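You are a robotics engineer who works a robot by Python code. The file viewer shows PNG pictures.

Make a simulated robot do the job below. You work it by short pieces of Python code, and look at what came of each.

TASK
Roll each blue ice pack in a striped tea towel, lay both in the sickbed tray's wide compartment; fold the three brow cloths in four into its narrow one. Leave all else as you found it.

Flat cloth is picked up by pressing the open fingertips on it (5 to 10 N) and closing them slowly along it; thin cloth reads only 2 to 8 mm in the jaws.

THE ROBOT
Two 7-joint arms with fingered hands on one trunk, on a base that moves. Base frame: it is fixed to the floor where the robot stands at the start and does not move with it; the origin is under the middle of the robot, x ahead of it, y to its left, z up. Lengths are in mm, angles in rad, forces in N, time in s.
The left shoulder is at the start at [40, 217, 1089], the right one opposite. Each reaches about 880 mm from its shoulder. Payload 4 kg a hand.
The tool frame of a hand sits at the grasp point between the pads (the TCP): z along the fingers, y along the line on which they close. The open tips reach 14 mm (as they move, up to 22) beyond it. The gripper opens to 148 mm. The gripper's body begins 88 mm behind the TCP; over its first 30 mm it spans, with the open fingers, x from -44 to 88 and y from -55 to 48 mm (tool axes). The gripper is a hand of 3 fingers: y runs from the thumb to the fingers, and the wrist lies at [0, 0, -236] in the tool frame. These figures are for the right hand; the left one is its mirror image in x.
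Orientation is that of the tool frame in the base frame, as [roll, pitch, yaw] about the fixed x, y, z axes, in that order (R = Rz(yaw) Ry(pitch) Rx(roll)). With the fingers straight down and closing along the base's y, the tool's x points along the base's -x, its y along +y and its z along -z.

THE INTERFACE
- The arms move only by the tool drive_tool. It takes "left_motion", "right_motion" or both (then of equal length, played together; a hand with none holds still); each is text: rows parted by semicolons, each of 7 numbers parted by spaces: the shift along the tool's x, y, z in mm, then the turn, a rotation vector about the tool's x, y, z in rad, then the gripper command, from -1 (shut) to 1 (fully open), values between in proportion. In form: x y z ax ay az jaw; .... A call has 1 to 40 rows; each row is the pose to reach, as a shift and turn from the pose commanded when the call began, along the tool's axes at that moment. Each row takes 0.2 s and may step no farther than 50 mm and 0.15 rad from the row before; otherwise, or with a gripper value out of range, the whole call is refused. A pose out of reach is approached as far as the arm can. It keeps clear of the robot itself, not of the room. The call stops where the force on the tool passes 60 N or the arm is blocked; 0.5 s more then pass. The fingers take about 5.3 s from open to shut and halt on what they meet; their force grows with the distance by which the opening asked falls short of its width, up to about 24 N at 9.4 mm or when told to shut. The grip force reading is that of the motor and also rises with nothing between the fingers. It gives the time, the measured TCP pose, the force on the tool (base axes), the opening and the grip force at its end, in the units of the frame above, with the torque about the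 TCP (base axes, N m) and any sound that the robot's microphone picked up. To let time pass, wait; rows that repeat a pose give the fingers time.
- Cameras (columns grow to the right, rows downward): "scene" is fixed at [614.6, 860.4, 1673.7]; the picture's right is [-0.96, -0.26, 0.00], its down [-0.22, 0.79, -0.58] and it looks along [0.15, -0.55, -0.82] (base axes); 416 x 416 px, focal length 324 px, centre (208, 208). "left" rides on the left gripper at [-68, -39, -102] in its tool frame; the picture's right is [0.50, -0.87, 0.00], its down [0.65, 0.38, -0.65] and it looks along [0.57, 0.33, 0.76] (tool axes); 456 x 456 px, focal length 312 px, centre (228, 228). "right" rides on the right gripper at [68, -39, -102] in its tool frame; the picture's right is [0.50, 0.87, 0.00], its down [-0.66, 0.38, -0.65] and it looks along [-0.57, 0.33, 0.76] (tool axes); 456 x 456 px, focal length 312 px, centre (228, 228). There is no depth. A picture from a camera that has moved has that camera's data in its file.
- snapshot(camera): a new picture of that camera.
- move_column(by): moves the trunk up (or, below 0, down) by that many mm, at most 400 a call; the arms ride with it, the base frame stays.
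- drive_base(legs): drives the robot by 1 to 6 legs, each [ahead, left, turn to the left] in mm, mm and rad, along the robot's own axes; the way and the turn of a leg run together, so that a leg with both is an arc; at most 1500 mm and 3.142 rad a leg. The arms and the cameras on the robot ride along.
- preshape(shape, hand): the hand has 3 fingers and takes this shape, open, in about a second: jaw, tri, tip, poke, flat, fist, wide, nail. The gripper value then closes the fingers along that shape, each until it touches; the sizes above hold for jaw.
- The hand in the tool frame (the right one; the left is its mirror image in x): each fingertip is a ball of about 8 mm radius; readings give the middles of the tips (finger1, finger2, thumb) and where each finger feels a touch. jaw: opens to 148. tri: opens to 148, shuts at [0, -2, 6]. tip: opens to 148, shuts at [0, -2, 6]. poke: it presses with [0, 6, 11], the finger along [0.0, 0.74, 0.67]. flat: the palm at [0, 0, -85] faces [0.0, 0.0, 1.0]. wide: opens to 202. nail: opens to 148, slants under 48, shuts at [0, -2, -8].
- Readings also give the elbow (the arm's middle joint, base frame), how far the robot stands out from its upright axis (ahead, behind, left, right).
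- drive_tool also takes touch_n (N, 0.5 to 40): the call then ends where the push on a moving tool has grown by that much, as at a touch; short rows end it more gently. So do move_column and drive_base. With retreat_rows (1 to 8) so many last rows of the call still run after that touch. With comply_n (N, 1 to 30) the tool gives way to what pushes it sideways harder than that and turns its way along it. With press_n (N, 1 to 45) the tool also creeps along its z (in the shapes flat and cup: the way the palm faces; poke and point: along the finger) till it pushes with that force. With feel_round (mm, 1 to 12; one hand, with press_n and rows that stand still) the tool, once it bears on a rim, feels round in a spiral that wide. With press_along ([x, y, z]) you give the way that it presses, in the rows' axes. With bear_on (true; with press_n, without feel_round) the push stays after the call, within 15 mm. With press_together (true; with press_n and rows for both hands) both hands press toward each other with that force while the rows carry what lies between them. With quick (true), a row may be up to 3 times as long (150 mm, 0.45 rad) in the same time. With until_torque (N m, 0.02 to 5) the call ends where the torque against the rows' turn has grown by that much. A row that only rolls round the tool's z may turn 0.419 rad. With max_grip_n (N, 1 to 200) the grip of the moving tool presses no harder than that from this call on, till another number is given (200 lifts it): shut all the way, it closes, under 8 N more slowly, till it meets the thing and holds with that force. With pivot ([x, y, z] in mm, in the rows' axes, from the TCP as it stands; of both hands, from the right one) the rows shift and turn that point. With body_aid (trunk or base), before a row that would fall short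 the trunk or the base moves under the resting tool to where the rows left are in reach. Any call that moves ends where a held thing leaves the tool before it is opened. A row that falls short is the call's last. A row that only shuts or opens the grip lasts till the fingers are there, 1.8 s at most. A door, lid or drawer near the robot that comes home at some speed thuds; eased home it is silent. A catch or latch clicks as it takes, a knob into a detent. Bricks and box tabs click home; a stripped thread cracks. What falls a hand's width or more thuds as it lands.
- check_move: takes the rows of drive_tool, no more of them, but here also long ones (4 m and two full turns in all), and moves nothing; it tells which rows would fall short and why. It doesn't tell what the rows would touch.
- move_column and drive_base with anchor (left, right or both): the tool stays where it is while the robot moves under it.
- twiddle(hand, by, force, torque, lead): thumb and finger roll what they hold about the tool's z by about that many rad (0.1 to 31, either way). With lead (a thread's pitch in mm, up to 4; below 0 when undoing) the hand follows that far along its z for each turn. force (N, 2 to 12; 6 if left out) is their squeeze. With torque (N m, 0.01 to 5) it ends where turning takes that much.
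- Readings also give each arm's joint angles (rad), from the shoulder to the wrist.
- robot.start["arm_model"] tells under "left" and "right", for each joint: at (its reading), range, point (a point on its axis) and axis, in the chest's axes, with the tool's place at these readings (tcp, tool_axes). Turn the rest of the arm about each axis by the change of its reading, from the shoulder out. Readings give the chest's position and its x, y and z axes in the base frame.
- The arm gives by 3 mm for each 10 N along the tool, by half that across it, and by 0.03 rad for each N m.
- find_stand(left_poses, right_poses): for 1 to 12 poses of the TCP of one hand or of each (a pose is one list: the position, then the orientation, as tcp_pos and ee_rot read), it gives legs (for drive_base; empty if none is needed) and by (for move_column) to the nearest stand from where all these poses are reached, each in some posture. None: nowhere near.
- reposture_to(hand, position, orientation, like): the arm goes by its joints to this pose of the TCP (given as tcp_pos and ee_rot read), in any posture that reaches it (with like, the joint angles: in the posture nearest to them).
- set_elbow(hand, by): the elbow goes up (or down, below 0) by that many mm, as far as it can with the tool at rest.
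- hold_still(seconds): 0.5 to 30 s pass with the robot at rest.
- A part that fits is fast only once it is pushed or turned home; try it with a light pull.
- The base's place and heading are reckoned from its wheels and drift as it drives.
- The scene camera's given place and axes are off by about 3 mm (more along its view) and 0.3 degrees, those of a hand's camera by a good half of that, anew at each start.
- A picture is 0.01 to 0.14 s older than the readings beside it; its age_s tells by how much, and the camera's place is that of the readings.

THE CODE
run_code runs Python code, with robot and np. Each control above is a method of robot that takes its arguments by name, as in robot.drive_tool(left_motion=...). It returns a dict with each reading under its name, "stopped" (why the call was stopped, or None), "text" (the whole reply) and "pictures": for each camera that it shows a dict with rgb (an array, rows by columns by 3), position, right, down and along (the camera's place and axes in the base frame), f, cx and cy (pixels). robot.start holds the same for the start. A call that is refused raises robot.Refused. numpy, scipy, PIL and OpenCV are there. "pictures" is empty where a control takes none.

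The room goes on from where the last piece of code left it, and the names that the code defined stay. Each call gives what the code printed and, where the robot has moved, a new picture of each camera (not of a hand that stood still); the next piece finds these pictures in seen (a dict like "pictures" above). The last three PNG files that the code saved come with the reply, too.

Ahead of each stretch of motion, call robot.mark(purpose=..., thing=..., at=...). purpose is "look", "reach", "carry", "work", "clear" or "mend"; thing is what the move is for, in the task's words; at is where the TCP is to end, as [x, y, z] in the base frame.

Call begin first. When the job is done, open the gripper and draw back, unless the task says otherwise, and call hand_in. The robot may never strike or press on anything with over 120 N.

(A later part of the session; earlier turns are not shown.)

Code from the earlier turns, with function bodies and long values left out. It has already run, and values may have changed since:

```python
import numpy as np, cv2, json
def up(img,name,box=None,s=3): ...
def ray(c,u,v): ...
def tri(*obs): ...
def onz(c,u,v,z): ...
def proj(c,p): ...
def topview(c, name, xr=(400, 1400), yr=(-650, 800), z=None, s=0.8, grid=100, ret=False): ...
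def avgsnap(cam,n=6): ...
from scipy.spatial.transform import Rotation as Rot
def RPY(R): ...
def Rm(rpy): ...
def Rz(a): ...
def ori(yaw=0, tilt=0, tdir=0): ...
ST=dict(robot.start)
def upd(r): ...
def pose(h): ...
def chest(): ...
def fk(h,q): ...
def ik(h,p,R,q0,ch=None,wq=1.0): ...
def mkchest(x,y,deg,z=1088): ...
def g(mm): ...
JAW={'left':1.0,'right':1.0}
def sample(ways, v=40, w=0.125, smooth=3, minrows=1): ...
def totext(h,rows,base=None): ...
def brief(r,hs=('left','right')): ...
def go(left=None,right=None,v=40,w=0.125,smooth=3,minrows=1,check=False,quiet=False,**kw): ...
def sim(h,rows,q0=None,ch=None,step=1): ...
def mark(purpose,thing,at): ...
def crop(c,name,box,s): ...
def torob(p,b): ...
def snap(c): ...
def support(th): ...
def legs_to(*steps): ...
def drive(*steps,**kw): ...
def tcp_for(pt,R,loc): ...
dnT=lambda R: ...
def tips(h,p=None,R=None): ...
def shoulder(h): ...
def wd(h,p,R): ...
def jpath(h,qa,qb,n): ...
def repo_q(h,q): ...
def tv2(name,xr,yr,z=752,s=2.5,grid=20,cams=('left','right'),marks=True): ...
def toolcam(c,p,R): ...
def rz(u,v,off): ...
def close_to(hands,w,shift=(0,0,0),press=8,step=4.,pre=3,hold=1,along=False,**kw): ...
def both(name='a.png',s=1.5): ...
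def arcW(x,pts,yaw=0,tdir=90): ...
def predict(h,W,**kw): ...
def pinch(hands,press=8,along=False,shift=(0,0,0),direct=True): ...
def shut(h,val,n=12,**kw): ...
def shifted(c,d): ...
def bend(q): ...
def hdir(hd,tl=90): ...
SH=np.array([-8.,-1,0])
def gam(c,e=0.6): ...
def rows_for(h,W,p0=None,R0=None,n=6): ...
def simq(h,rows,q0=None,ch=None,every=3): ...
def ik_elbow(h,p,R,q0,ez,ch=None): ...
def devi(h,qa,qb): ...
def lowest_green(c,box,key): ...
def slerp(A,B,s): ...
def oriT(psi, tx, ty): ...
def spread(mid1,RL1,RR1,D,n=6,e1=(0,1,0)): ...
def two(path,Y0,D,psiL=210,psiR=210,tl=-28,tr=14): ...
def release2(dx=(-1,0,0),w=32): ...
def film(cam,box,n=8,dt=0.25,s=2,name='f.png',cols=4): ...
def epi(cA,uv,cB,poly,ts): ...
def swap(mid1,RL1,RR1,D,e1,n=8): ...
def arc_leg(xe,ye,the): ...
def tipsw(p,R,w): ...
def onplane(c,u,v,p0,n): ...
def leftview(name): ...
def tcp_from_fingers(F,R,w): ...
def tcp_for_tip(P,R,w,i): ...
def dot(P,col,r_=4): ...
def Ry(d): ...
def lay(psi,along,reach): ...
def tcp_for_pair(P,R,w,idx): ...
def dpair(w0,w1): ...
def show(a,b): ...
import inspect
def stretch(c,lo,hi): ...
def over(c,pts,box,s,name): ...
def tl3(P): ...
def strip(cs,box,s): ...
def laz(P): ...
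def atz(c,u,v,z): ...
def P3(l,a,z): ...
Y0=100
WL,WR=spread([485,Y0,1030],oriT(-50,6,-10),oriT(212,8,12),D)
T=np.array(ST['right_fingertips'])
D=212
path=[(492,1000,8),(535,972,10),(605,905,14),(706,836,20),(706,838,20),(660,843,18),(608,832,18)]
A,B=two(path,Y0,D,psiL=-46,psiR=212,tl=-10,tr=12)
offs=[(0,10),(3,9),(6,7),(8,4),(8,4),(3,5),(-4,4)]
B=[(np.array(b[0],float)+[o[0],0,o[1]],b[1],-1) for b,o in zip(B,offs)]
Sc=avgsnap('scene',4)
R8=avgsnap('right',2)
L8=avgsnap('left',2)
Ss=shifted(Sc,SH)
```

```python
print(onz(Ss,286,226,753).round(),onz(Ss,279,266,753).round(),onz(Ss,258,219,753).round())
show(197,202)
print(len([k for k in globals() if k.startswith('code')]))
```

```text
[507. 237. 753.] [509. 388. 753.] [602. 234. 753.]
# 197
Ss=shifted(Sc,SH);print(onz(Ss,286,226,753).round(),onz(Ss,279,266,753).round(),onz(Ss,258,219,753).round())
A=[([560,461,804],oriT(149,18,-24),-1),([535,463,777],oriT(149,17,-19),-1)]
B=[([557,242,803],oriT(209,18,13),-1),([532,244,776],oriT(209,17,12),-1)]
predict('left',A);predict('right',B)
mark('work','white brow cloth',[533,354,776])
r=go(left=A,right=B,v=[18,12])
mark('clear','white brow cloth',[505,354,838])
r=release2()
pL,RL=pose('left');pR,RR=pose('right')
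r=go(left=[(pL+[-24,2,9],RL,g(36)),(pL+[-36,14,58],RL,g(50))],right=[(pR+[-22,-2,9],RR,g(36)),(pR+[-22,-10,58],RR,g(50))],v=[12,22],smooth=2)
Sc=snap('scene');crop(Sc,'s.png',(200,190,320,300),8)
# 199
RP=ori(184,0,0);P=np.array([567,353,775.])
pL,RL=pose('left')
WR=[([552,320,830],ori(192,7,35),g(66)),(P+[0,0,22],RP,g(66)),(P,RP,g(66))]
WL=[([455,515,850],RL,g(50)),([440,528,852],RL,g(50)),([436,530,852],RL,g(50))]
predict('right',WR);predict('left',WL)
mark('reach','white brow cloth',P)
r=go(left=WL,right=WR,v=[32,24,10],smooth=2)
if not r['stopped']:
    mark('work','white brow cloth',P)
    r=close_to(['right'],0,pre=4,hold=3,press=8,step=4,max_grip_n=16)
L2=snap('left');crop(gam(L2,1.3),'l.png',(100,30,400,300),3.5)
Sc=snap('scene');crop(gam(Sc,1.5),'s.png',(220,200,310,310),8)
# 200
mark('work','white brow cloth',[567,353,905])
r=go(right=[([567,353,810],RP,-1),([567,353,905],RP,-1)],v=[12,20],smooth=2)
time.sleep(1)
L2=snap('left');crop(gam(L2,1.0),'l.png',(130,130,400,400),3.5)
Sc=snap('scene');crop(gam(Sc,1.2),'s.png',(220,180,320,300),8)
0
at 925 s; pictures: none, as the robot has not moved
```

```python
A=[([574,205,803],oriT(-46,18,-10),-1),([550,205,775],oriT(-46,18,-10),-1)]
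B=[([557,-5.5,806],oriT(210,18,12),-1),([522,-5,776],oriT(209,18,12),-1)]
predict('left',A);predict('right',B)
mark('work','purple brow cloth',[536,100,776])
r=go(left=A,right=B,v=[18,12])
mark('clear','purple brow cloth',[505,100,838])
r=release2()
pL,RL=pose('left');pR,RR=pose('right')
r=go(left=[(pL+[-24,2,9],RL,g(36)),(pL+[-36,14,58],RL,g(50))],right=[(pR+[-20,-2,9],RR,g(36)),(pR+[-18,-10,58],RR,g(50))],v=[12,22],smooth=2)
Sc=avgsnap('scene',4);crop(gam(Sc,.85),'s.png',(225,130,325,240),8)
R8=avgsnap('right',2);crop(gam(R8,.65),'r.png',(0,0,456,456),2)
L8=avgsnap('left',2);crop(gam(L8,.8),'l.png',(0,0,456,456),2)
```

```text
left elbow end [ 260.  383. 1105.] min z [ 260.  383. 1105.] min y [ 291.  364. 1132.] max y 383.0 err 0.0 q [1.8, 0.85, -2.12, 1.98, -1.91, 0.95, -1.9]
right elbow end [ 630. -218. 1131.] min z [ 630. -218. 1131.] min y [ 638. -279. 1173.] max y -218.0 err 0.0 q [1.8, 0.09, -2.05, 2.24, -2.47, 1.47, 0.18]
t 927.7 stopped: None
  left [550.6, 204.9, 775.6] [3.035, 0.34, 2.316] F [0.5, 0.5, 1.0] w 8.8 gf 13.8 elb [261.0, 382.0, 1111.0]
  right [522.2, -5.3, 776.5] [-3.108, -0.375, 0.504] F [-0.1, -0.6, 1.2] w 0.0 gf 13.5 elb [629.0, -219.0, 1134.0]
   > left joints allow a turn about the tool's z of: [1.222, -5.76]
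   > right joints allow a turn about the tool's z of: [3.316, -2.443]
   > stops so far: 2
t 929.4 stopped: None
  left [550.3, 204.8, 779.0] [3.037, 0.34, 2.316] F [0.7, 0.4, -0.1] w 31.0 gf 0.1 elb [260.0, 382.0, 1113.0]
  right [522.6, -5.4, 779.7] [-3.11, -0.374, 0.504] F [-0.4, -1.2, -0.1] w 33.0 gf 0.1 elb [629.0, -220.0, 1136.0]
   > left joints allow a turn about the tool's z of: [1.222, -5.76]
   > right joints allow a turn about the tool's z of: [3.316, -2.618]
   > stops so far: 2
t 931.1 stopped: None
  left [513.3, 219.2, 837.0] [3.035, 0.34, 2.318] F [0.6, 0.2, -0.2] w 48.6 gf 0.0 elb [208.0, 394.0, 1138.0]
  right [503.9, -15.7, 838.1] [-3.108, -0.374, 0.504] F [-1.1, -0.9, -0.8] w 50.2 gf 0.0 elb [620.0, -231.0, 1181.0]
   > left joints allow a turn about the tool's z of: [1.047, -5.061]
   > right joints allow a turn about the tool's z of: [3.491, -3.142]
   > stops so far: 2
at 931 s; pictures: scene, right, left, s.png, r.png, l.png
```

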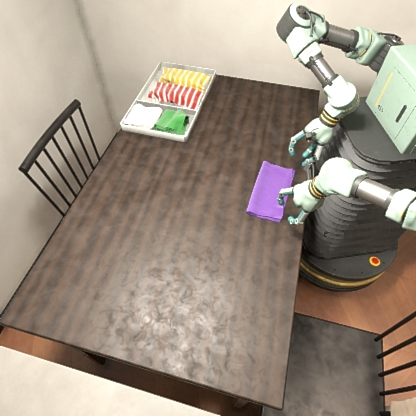

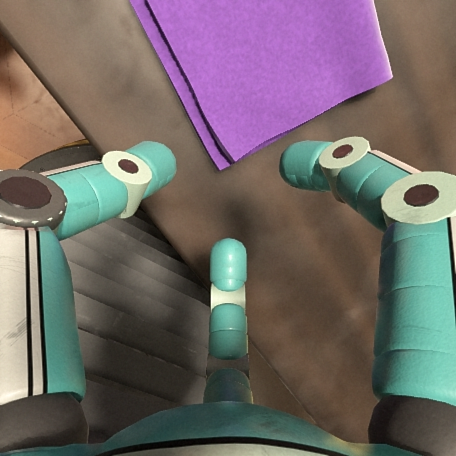

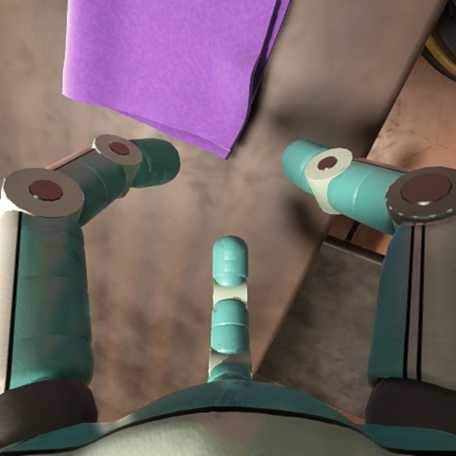

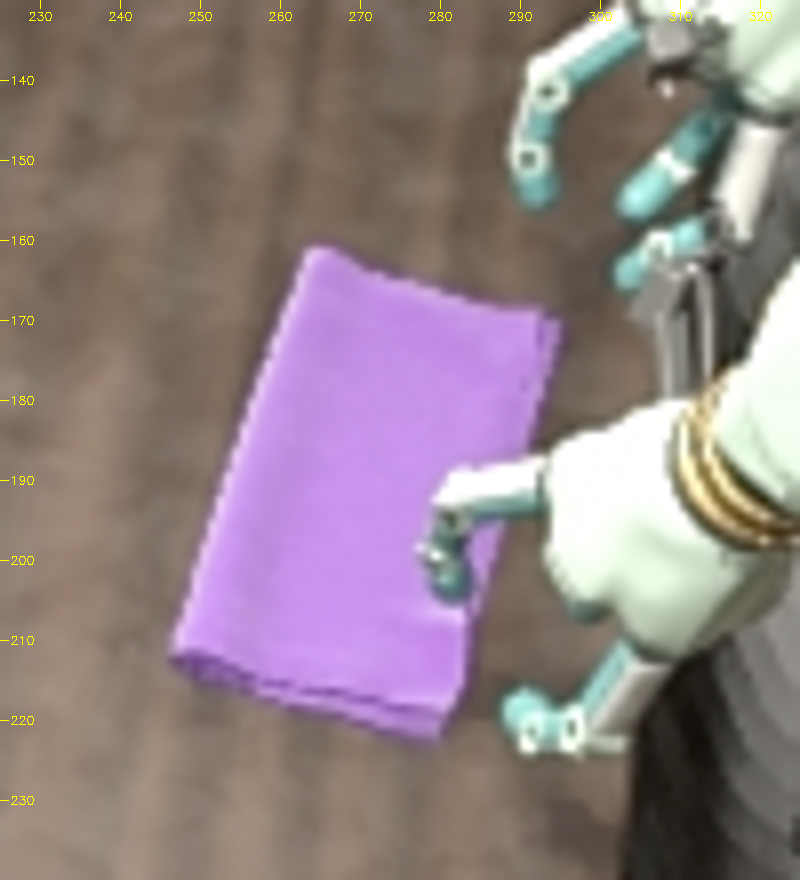

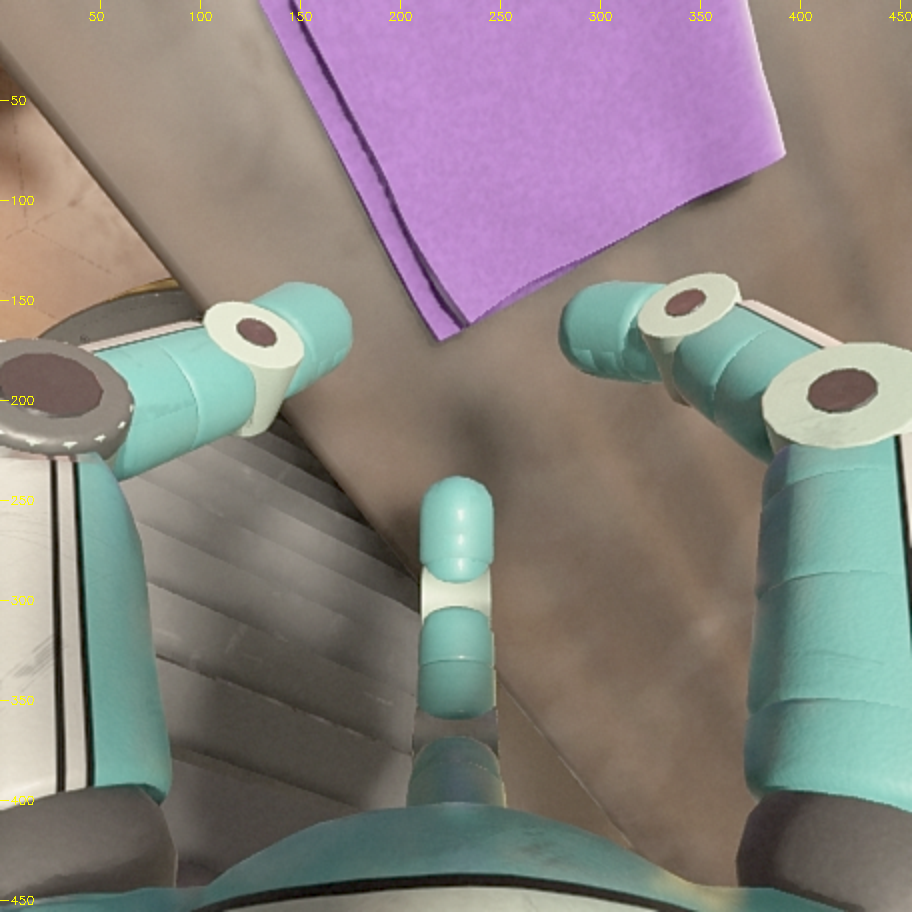

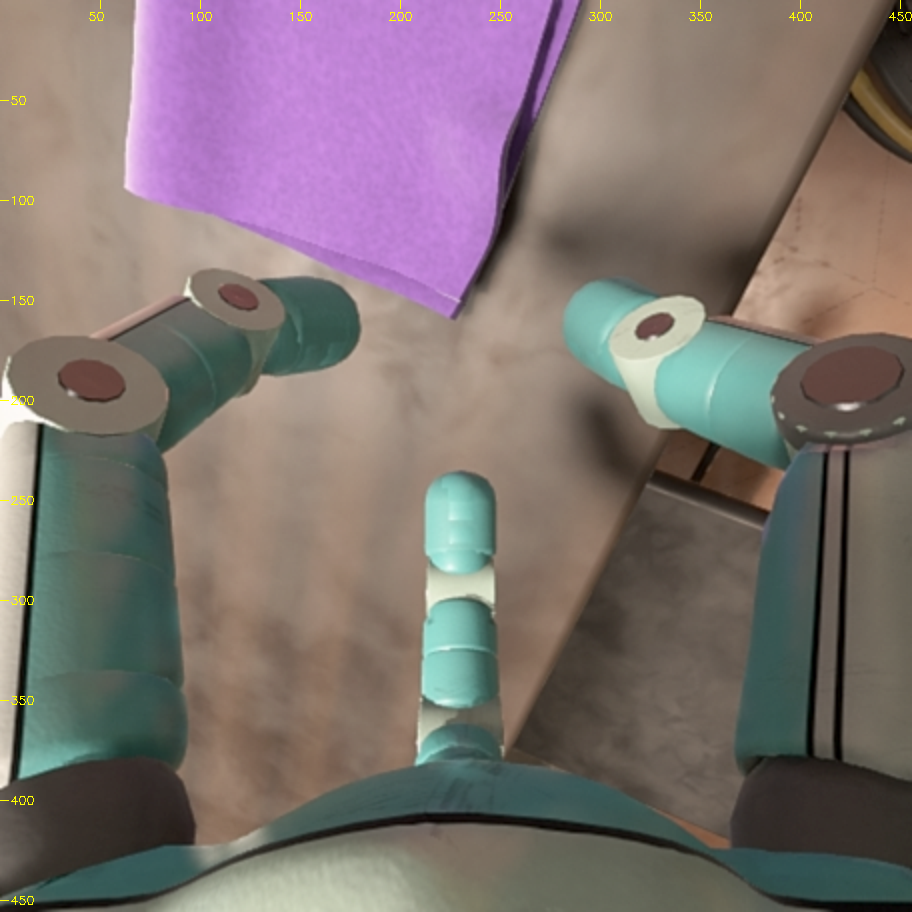

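```python
Ss=shifted(Sc,SH)
print('R bottom',onz(R8,219,171,753).round(1),'R top',onz(R8,233,163,757).round(1),'R fold',onz(R8,392,77,760).round(1),onz(R8,372,0,760).round(1),'edge',onz(R8,130,0,753).round(1),onz(R8,147,0,757).round(1))
print('L bottom',onz(L8,227,160,753).round(1),'L top',onz(L8,230,150,757).round(1),'L fold',onz(L8,63,94,760).round(1),onz(L8,68,0,760).round(1),'edge',onz(L8,290,0,753).round(1),onz(L8,275,0,757).round(1))
print('scene',[onz(Ss,*uv).round() for uv in ((295.5,170,753),(264,160.7,762),(246,212,757),(280,222.7,753))])
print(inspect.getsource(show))
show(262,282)
```

```text
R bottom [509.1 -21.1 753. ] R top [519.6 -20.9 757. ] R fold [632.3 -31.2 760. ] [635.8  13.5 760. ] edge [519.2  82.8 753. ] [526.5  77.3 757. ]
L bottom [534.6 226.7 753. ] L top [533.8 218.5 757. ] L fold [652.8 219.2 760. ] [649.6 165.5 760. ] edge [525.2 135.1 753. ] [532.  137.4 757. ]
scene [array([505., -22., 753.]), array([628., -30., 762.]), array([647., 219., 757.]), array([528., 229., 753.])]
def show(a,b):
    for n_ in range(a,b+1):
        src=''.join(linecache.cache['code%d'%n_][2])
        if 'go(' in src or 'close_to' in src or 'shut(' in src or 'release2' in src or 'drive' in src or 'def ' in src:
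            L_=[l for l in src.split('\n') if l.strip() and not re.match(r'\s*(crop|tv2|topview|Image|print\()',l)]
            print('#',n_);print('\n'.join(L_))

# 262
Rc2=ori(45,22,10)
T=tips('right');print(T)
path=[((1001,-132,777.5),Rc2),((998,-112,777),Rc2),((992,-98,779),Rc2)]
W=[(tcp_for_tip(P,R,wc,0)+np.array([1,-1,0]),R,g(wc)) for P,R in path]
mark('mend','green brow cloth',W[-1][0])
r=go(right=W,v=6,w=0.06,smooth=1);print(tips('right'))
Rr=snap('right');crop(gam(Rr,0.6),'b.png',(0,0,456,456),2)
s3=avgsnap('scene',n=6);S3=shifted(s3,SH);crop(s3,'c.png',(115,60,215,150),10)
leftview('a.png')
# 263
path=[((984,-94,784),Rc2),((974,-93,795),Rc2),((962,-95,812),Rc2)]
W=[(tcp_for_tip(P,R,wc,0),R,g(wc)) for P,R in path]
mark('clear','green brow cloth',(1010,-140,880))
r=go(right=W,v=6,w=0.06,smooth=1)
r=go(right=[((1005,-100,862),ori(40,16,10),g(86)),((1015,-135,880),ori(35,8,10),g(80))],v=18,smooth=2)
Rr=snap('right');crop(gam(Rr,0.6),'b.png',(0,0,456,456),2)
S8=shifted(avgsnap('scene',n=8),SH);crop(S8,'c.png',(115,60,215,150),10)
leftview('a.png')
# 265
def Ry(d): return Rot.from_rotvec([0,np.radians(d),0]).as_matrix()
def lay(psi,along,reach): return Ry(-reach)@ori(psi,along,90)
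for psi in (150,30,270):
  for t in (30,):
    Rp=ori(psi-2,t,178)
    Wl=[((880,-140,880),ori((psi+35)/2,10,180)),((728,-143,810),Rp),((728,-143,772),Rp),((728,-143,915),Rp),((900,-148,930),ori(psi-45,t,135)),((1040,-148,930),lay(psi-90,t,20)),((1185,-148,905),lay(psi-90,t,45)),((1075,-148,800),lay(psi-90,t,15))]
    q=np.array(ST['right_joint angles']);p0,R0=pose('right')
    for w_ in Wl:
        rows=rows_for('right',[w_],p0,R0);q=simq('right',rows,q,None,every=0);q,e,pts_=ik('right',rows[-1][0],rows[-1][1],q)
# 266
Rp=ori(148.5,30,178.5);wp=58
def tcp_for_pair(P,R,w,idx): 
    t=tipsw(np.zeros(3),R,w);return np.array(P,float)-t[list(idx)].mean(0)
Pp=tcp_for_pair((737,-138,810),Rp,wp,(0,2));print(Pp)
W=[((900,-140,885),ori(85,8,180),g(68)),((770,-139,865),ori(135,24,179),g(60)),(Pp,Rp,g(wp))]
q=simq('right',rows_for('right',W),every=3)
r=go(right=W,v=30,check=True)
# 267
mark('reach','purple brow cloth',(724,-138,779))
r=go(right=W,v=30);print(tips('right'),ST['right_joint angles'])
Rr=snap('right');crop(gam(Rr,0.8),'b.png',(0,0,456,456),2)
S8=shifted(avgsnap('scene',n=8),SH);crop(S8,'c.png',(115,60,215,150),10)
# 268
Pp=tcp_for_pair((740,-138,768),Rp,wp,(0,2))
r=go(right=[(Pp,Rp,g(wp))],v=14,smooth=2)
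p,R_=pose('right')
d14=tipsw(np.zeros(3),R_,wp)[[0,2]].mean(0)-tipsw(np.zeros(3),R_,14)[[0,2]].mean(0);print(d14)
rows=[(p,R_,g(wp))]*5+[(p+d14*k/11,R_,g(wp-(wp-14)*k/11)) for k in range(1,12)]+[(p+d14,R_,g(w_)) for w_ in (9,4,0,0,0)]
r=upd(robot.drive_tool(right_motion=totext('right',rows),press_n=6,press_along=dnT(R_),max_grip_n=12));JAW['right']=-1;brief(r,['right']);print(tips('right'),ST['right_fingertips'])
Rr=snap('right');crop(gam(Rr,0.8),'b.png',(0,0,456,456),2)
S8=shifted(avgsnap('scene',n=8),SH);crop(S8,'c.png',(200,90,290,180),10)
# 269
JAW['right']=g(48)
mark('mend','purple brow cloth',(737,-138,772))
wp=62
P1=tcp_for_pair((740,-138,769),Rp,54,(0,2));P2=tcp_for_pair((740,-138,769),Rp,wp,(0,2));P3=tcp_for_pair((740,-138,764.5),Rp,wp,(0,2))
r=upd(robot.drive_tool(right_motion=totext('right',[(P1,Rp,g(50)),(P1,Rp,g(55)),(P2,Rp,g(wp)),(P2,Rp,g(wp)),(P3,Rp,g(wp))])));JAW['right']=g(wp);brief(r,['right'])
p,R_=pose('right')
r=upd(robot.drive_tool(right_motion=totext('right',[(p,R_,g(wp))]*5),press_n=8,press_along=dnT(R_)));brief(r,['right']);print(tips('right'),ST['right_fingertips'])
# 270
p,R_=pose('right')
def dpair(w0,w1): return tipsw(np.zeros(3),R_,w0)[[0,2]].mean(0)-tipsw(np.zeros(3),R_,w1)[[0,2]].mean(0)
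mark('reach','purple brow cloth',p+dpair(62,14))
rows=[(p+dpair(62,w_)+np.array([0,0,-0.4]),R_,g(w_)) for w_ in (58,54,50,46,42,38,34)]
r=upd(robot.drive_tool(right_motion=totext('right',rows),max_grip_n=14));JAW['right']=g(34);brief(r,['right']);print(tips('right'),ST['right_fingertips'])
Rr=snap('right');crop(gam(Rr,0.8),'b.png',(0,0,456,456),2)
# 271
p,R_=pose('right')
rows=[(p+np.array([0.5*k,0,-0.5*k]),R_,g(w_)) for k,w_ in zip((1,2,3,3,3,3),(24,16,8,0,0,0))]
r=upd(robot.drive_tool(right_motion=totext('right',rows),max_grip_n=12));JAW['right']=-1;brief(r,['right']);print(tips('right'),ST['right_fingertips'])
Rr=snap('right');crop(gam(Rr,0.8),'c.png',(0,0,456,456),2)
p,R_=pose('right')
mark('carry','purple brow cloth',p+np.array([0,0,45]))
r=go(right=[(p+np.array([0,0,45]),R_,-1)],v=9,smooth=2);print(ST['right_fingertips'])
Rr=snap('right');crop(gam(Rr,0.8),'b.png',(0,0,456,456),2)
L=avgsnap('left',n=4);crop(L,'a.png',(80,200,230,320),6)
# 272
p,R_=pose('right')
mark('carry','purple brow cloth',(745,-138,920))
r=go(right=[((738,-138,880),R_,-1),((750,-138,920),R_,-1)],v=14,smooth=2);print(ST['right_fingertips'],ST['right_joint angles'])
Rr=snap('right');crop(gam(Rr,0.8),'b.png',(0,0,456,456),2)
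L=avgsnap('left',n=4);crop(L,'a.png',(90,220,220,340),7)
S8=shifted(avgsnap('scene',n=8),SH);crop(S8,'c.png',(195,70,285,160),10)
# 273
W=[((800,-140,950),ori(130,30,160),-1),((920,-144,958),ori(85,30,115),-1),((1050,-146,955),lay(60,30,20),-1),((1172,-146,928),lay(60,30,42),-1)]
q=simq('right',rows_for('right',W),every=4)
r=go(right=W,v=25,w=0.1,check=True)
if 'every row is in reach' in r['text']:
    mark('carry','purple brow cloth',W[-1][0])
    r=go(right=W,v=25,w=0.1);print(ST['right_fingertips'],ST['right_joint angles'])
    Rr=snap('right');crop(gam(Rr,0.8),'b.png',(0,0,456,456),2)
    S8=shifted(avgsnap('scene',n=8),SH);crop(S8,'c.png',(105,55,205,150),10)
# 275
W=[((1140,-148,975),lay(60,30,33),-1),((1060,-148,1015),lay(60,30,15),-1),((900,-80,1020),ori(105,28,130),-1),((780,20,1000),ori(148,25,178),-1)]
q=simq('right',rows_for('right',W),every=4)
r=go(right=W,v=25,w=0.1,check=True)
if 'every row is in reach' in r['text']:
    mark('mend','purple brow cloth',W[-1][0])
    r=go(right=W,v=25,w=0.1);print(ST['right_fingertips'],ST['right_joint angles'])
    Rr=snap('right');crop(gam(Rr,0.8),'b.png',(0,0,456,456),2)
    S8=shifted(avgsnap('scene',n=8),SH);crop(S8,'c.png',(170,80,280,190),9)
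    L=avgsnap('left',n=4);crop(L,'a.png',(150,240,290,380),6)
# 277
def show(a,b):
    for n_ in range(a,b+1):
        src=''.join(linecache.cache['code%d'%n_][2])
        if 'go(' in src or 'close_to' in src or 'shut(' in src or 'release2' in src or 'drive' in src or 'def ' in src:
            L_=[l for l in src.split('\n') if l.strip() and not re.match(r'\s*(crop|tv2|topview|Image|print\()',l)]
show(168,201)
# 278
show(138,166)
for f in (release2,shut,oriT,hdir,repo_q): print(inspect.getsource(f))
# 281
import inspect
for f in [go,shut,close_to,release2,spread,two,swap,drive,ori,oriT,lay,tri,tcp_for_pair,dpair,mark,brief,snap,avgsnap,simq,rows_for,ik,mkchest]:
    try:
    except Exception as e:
at 931 s; pictures: none, as the robot has not moved
```

```python
Rp=ori(145.2,30,175.2);wp=78;Cn=np.array([582,98.5,0])
Ph=tcp_for_pair(Cn+[0,0,795],Rp,wp,(0,2));print(Ph,tipsw(Ph,Rp,wp).round(1))
pL,RL=pose('left')
WR=[([540,35,848],ori(180,10,120),g(64)),(Ph+[0,-4,18],ori(150,27,172),g(wp)),(Ph,Rp,g(wp))]
WL=[([475,245,910],oriT(-46,14,-10),g(50)),([445,238,985],oriT(-46,10,-10),g(50)),([440,235,1000],oriT(-46,10,-10),g(50))]
predict('right',WR+[(Ph-[0,0,35],Rp,g(wp))]);predict('left',WL)
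r=go(left=WL,right=WR,v=28,check=True)
```

```text
[564.7   99.95 811.9 ] [[578.6  57.9 795. ]
 [521.2 103.6 830.2]
 [585.4 139.1 795. ]]
right elbow end [ 616. -177. 1029.] min z [ 616. -177. 1029.] min y [ 646. -262. 1124.] max y -177.0 err 0.0 q [1.5, -0.02, -1.73, 1.01, -1.55, 1.73, -0.14]
left elbow end [ 142.  382. 1204.] min z [ 204.  394. 1141.] min y [ 142.  382. 1204.] max y 395.0 err 0.0 q [2.41, 1.05, -2.08, 2.04, -1.54, 1.65, -2.38]
14 rows: every row is in reach
left fingertips at the last pose, as now bent (base frame): [[471.0, 226.0, 1001.0], [434.0, 266.0, 987.0], [417.0, 211.0, 994.0]]
right fingertips at the last pose, as now bent (base frame): [[574.0, 72.0, 799.0], [534.0, 102.0, 823.0], [579.0, 128.0, 799.0]]
at 931 s; pictures: scene
```

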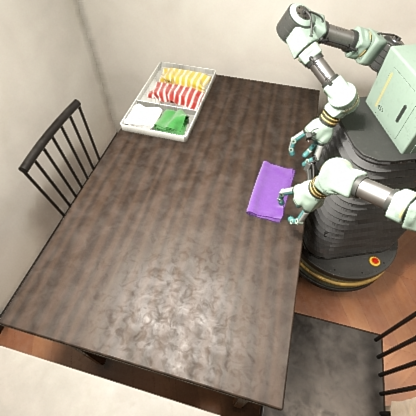

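```python
mark('reach','purple brow cloth',Ph-[0,0,30])
r=go(left=WL,right=WR,v=28);print(tips('right'),ST['right_fingertips'],ST['right_joint angles'])
Rr=avgsnap('right',2);crop(gam(Rr,0.8),'r.png',(0,0,456,456),2)
Sc=avgsnap('scene',4);crop(gam(Sc,.85),'s.png',(215,130,315,240),8)
print([np.round(proj(Rr,P)) for P in ([511,-21,753],[533,227,753],[632,-31,760],[652,219,760],[582,98.5,757])])
```

```text
t 934.5 stopped: None
  left [440.0, 235.4, 1000.4] [3.138, 0.248, 2.34] F [0.1, 0.3, -0.4] w 48.6 gf 0.2 elb [139.0, 381.0, 1208.0]
  right [565.0, 100.1, 812.0] [2.862, 0.443, -0.667] F [1.5, 0.5, 0.8] w 77.7 gf 0.0 elb [621.0, -183.0, 1057.0]
   > left joints allow a turn about the tool's z of: [0.524, -5.411]
   > right joints allow a turn about the tool's z of: [3.142, -2.793]
   > stops so far: 2
[[578.8  58.9 795.5]
 [520.9 104.1 830.5]
 [585.3 138.9 794.5]] [[39.9, 23.1, 5.9], [-41.5, 23.4, 5.9], [0.2, -46.7, 6.6]] [1.571, 0.005, -1.731, 1.075, -1.515, 1.754, -0.106]
[array([432., 148.]), array([ 20., 147.]), array([ 764., -127.]), array([-319., -126.]), array([226.,  72.])]
at 935 s; pictures: scene, right, left, r.png, s.png
```

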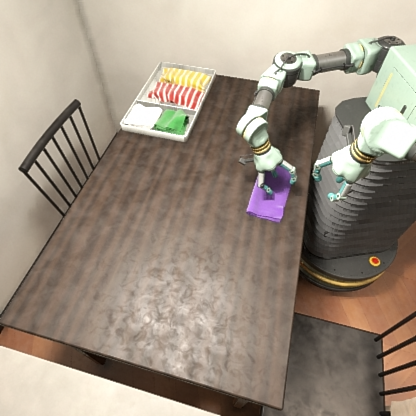

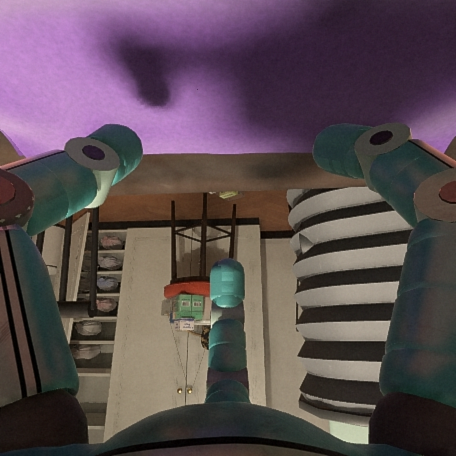

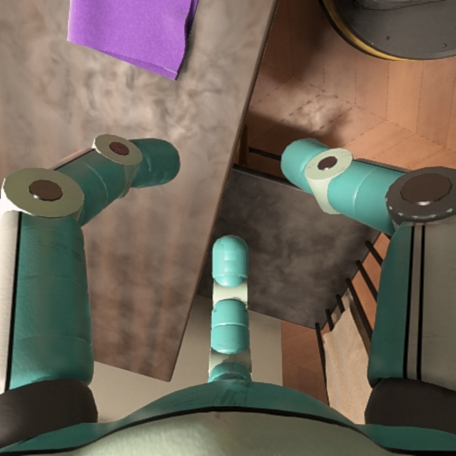

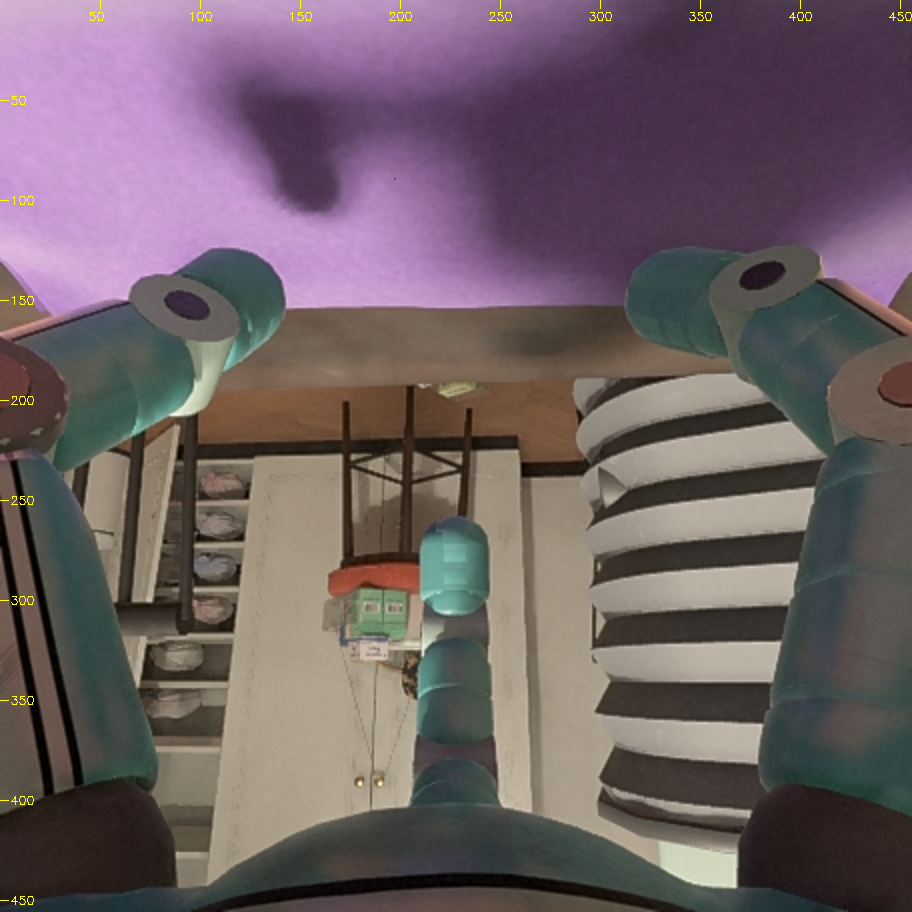

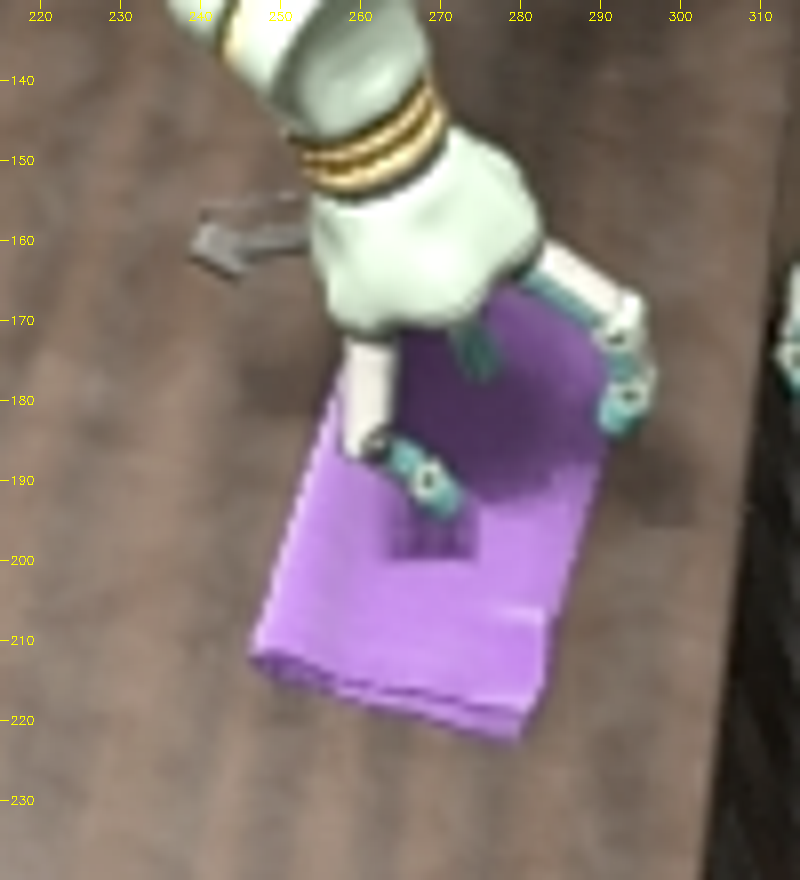

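```python
F0=np.array(ST['right_wrist_force'])
Pd=tcp_for_pair(Cn+[0,0,765.5],Rp,wp,(0,2))
mark('reach','purple brow cloth',Pd)
r=go(right=[(Pd,Rp,g(wp))],v=11,smooth=2);print(tips('right'))
p,R_=pose('right')
mark('work','purple brow cloth',Pd)
r=upd(robot.drive_tool(right_motion=totext('right',[(p,R_,g(wp))]*5),press_n=9,press_along=dnT(R_)));brief(r,['right']);print(tips('right'),ST['right_fingertips'],F0)
```

```text
t 935.8 stopped: None
  right [565.4, 100.3, 782.8] [2.861, 0.443, -0.677] F [0.9, -0.3, 2.3] w 77.7 gf 0.0 elb [619.0, -182.0, 1038.0]
   > right joints allow a turn about the tool's z of: [3.142, -2.793]
   > stops so far: 2
[[578.8  58.9 766.4]
 [521.3 104.8 801.3]
 [586.1 138.9 765.3]]
t 937.4 stopped: None
  right [565.8, 100.8, 780.4] [2.861, 0.445, -0.677] F [1.8, -0.3, 8.5] w 77.2 gf 0.1 elb [618.0, -180.0, 1036.0]
   > right joints allow a turn about the tool's z of: [3.142, -2.793]
   > stops so far: 2
[[578.8  58.4 764. ]
 [521.8 105.2 799. ]
 [586.  139.  763.3]] [[40.2, 24.2, 5.9], [-41.5, 23.4, 5.9], [0.0, -46.0, 6.5]] [1.5 0.5 0.8]
at 937 s; pictures: scene, right
```

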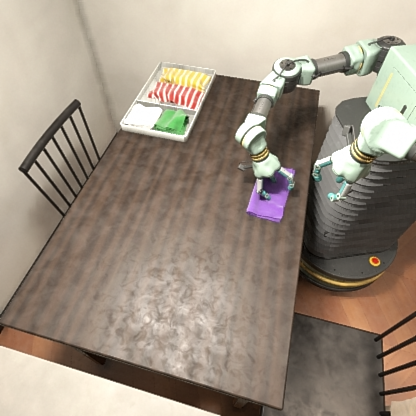

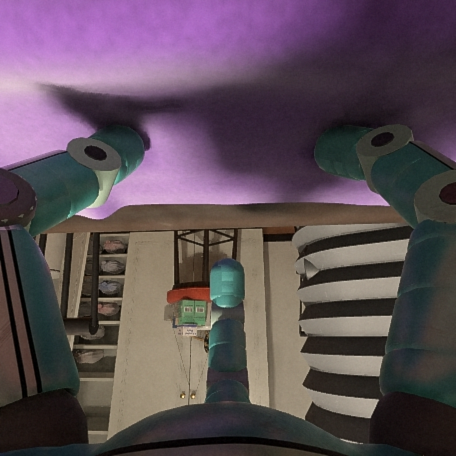

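```python
def gather(w0,w1,dz=0.,step=4,**kw):
    p,_=pose('right');n=int(round((w0-w1)/step));ws=[w0+(w1-w0)*k/n for k in range(1,n+1)]
    rows=[(p+dpair(w0,w_)+np.array([0,0,dz*min(1,(k+1)/2)]),R_,g(w_)) for k,w_ in enumerate(ws)]
    r=upd(robot.drive_tool(right_motion=totext('right',rows),**kw));JAW['right']=g(w1);brief(r,['right']);print(tips('right'),ST['right_fingertips']);return r
mark('work','purple brow cloth',p+dpair(78,22))
r=gather(78,58,dz=-0.5,max_grip_n=24)
Rr=snap('right');crop(gam(Rr,0.7),'r.png',(0,20,456,300),2.4)
Sc=avgsnap('scene',4);crop(gam(Sc,.85),'s.png',(215,130,315,240),8)
```

```text
t 940.1 stopped: None
  right [569.2, 99.9, 774.3] [2.855, 0.447, -0.679] F [1.7, 0.2, 2.0] w 39.2 gf 2.4 elb [617.0, -180.0, 1033.0]
   > right joints allow a turn about the tool's z of: [3.142, -2.793]
   > stops so far: 2
[[574.9  82.6 768. ]
 [551.  101.2 782.6]
 [579.7 118.4 765.2]] [[16.5, 9.8, 1.9], [-17.1, 10.3, 2.0], [0.8, -22.9, 3.4]]
at 941 s; pictures: scene, right, r.png, s.png
```

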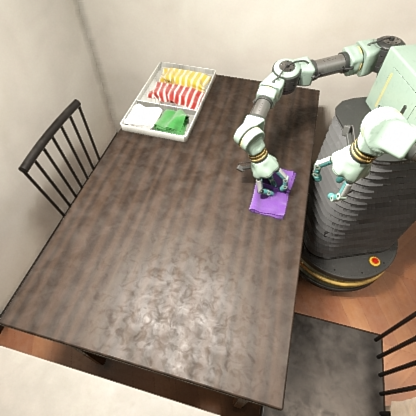

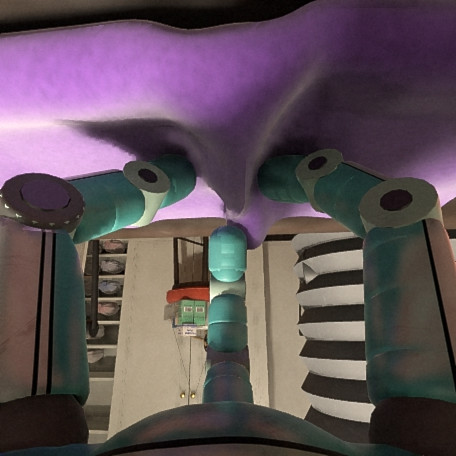

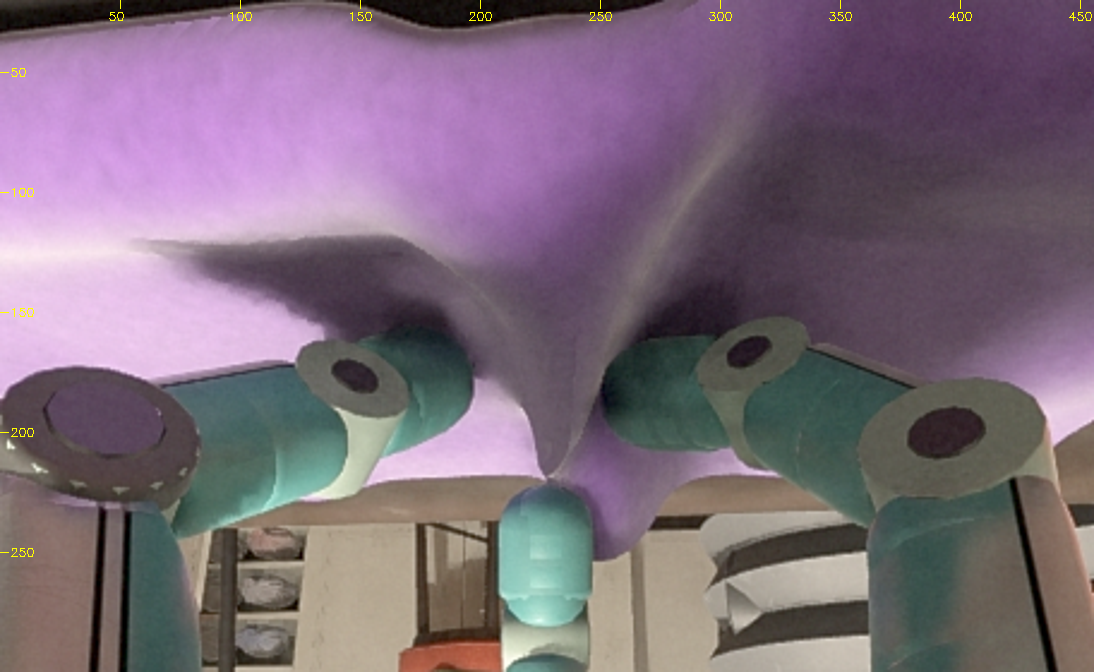

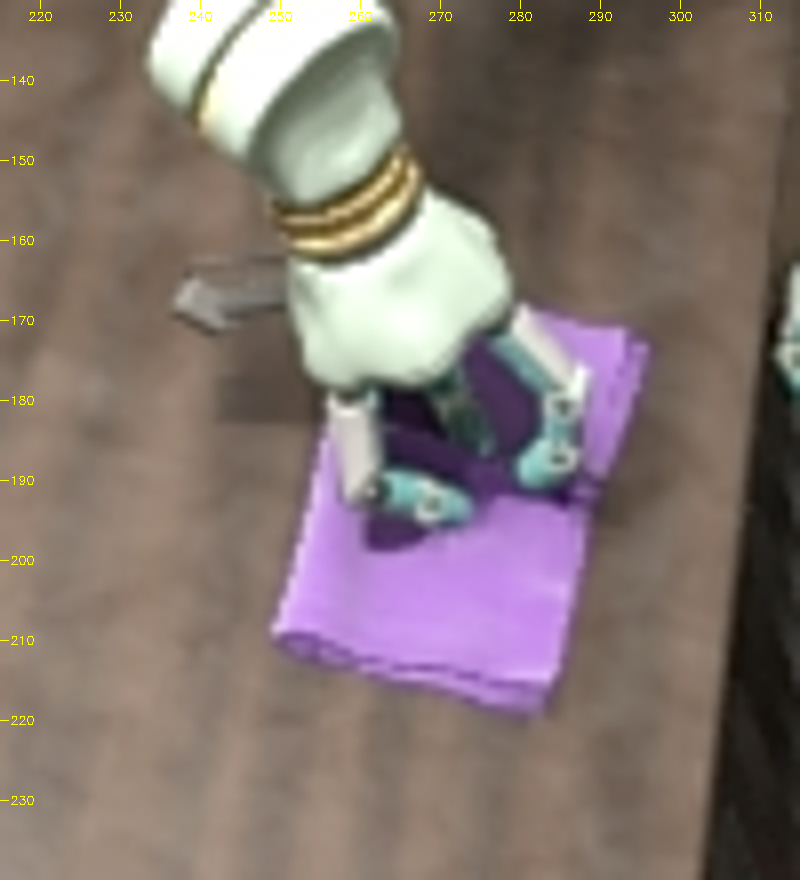

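```python
Rr=avgsnap('right',4);crop(stretch(Rr,10,150),'r.png',(140,110,330,280),6)
def atx(c,u,v,x):
    o,dd=ray(c,u,v);return (o+(x-o[0])/dd[0]*dd).round(1)
print('crest near',[atx(Rr,228.5,218,x) for x in (585,575,565,555)])
print('crest far',[atx(Rr,250,252,x) for x in (535,525)],'edge flat',atx(Rr,180,220,526),atx(Rr,300,219,524))
Ss=shifted(Sc,SH)
print('scene',[onz(Ss,*uv).round() for uv in ((296.3,173.3,753),(282.3,219.5,753),(283.7,215.5,757),(249,209,757))])
Lc=avgsnap('left',3);crop(gam(Lc,.8),'l.png',(40,0,240,100),5)
crop(stretch(Sc,10,200),'s.png',(255,165,305,210),18)
```

```text
crest near [array([585. ,  97.5, 784.2]), array([575. ,  98.4, 780.3]), array([565. ,  99.2, 776.5]), array([555. , 100.1, 772.7])]
crest far [array([535. ,  91. , 783.7]), array([525. ,  91.2, 781.1])] edge flat [526.  129.9 761.7] [524.   63.3 762.9]
scene [array([500.,  -7., 753.]), array([522., 214., 753.]), array([520., 200., 757.]), array([639., 204., 757.])]
at 941 s; pictures: r.png, l.png, s.png
```

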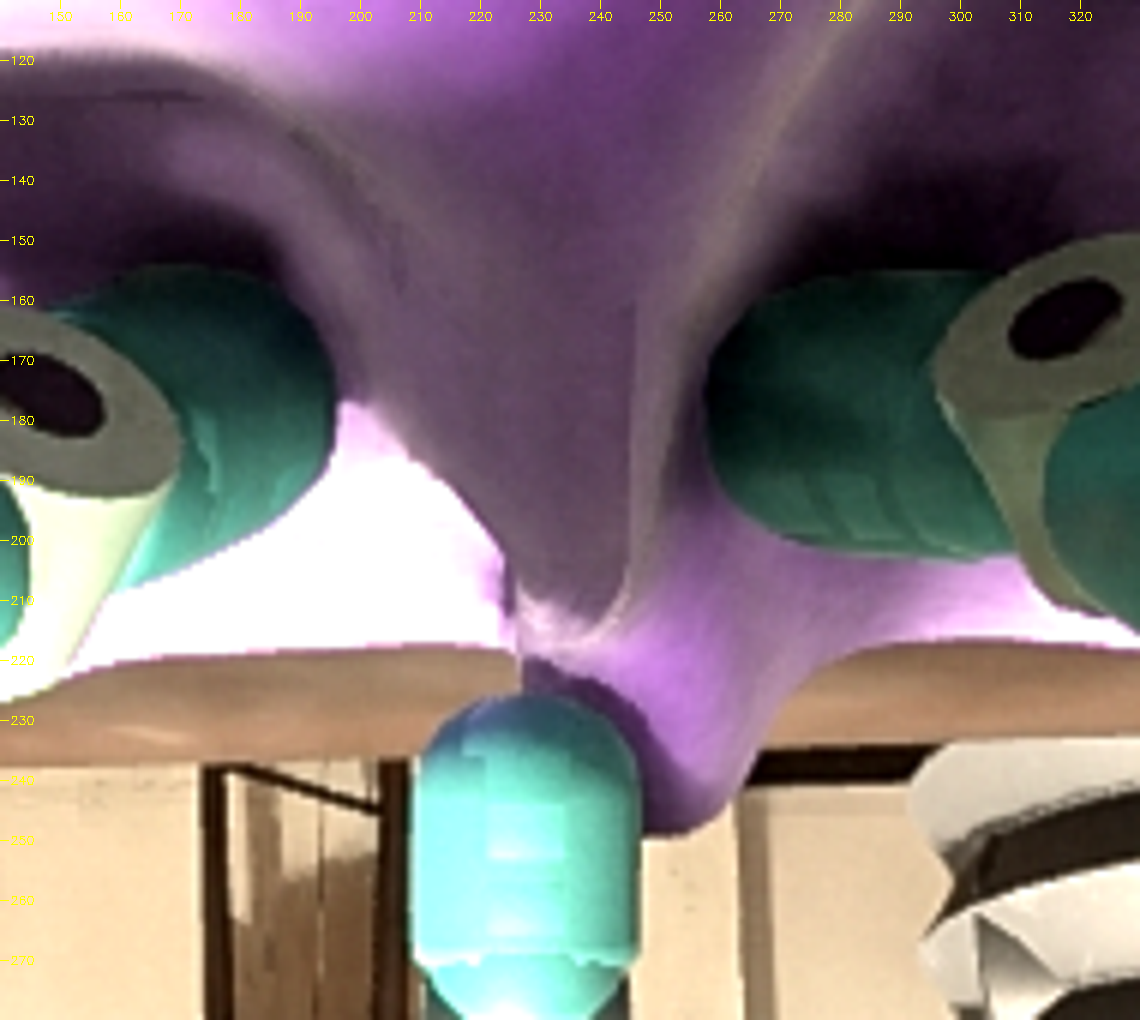

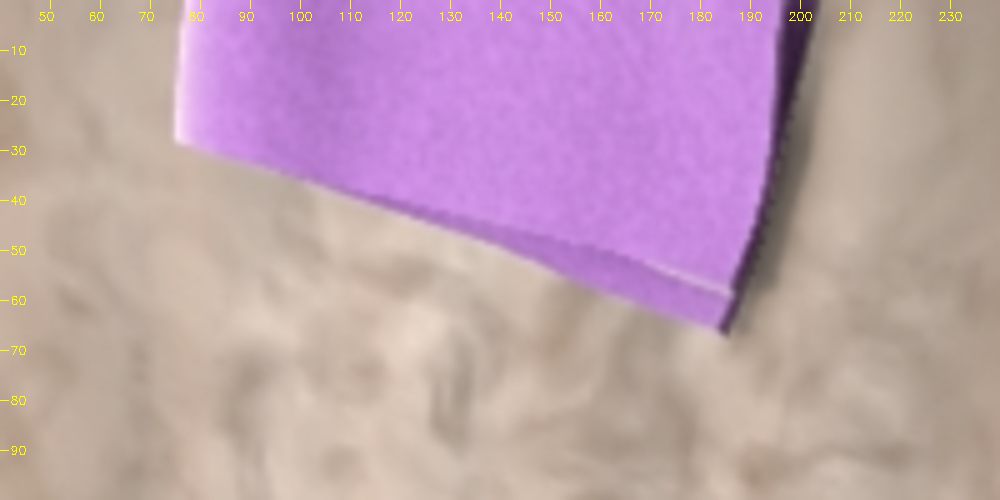

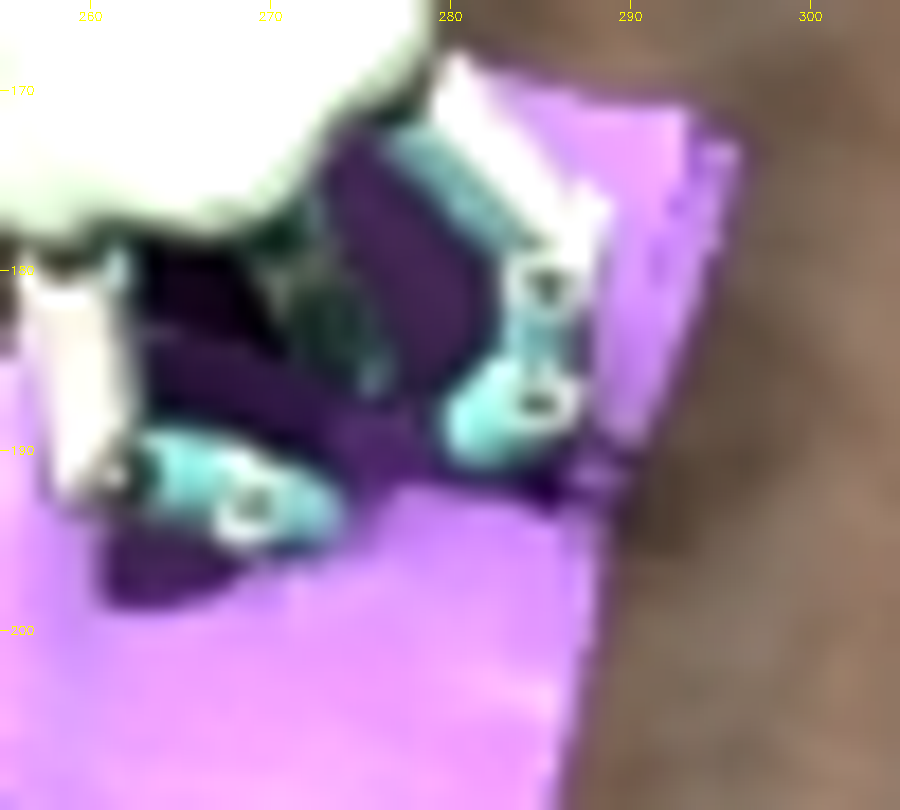

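```python
p,R=pose('right');Q=Rot.from_rotvec(np.radians(3.5)*np.array([np.cos(np.radians(-4.8)),np.sin(np.radians(-4.8)),0])).as_matrix()
mid=tips('right')[[0,2]].mean(0);R2_=Q@R;p2=mid+Q@(p-mid)+[0,0,-1.5]
mark('work','purple brow cloth',p2+[4,0,-4])
r=upd(robot.drive_tool(right_motion=totext('right',[((p+p2)/2,slerp(R,R2_,.5),g(58))]+[(p2,R2_,g(58))]*5),press_n=11,press_along=dnT(R)));brief(r,['right']);print(tips('right'),ST['right_fingertips'])
Rr=avgsnap('right',2);crop(stretch(Rr,10,150),'r.png',(140,110,330,280),6)
```

```text
t 941.9 stopped: None
  right [569.7, 99.1, 772.4] [2.92, 0.476, -0.651] F [1.0, -0.4, 10.6] w 37.4 gf 0.4 elb [625.0, -195.0, 1028.0]
   > right joints allow a turn about the tool's z of: [3.142, -2.793]
   > stops so far: 2
[[574.1  78.6 763.1]
 [545.4 101.7 780.9]
 [579.8 119.9 763.4]] [[18.4, 13.1, 4.0], [-22.5, 11.9, 4.8], [0.1, -24.3, 4.9]]
at 942 s; pictures: scene, right, r.png
```

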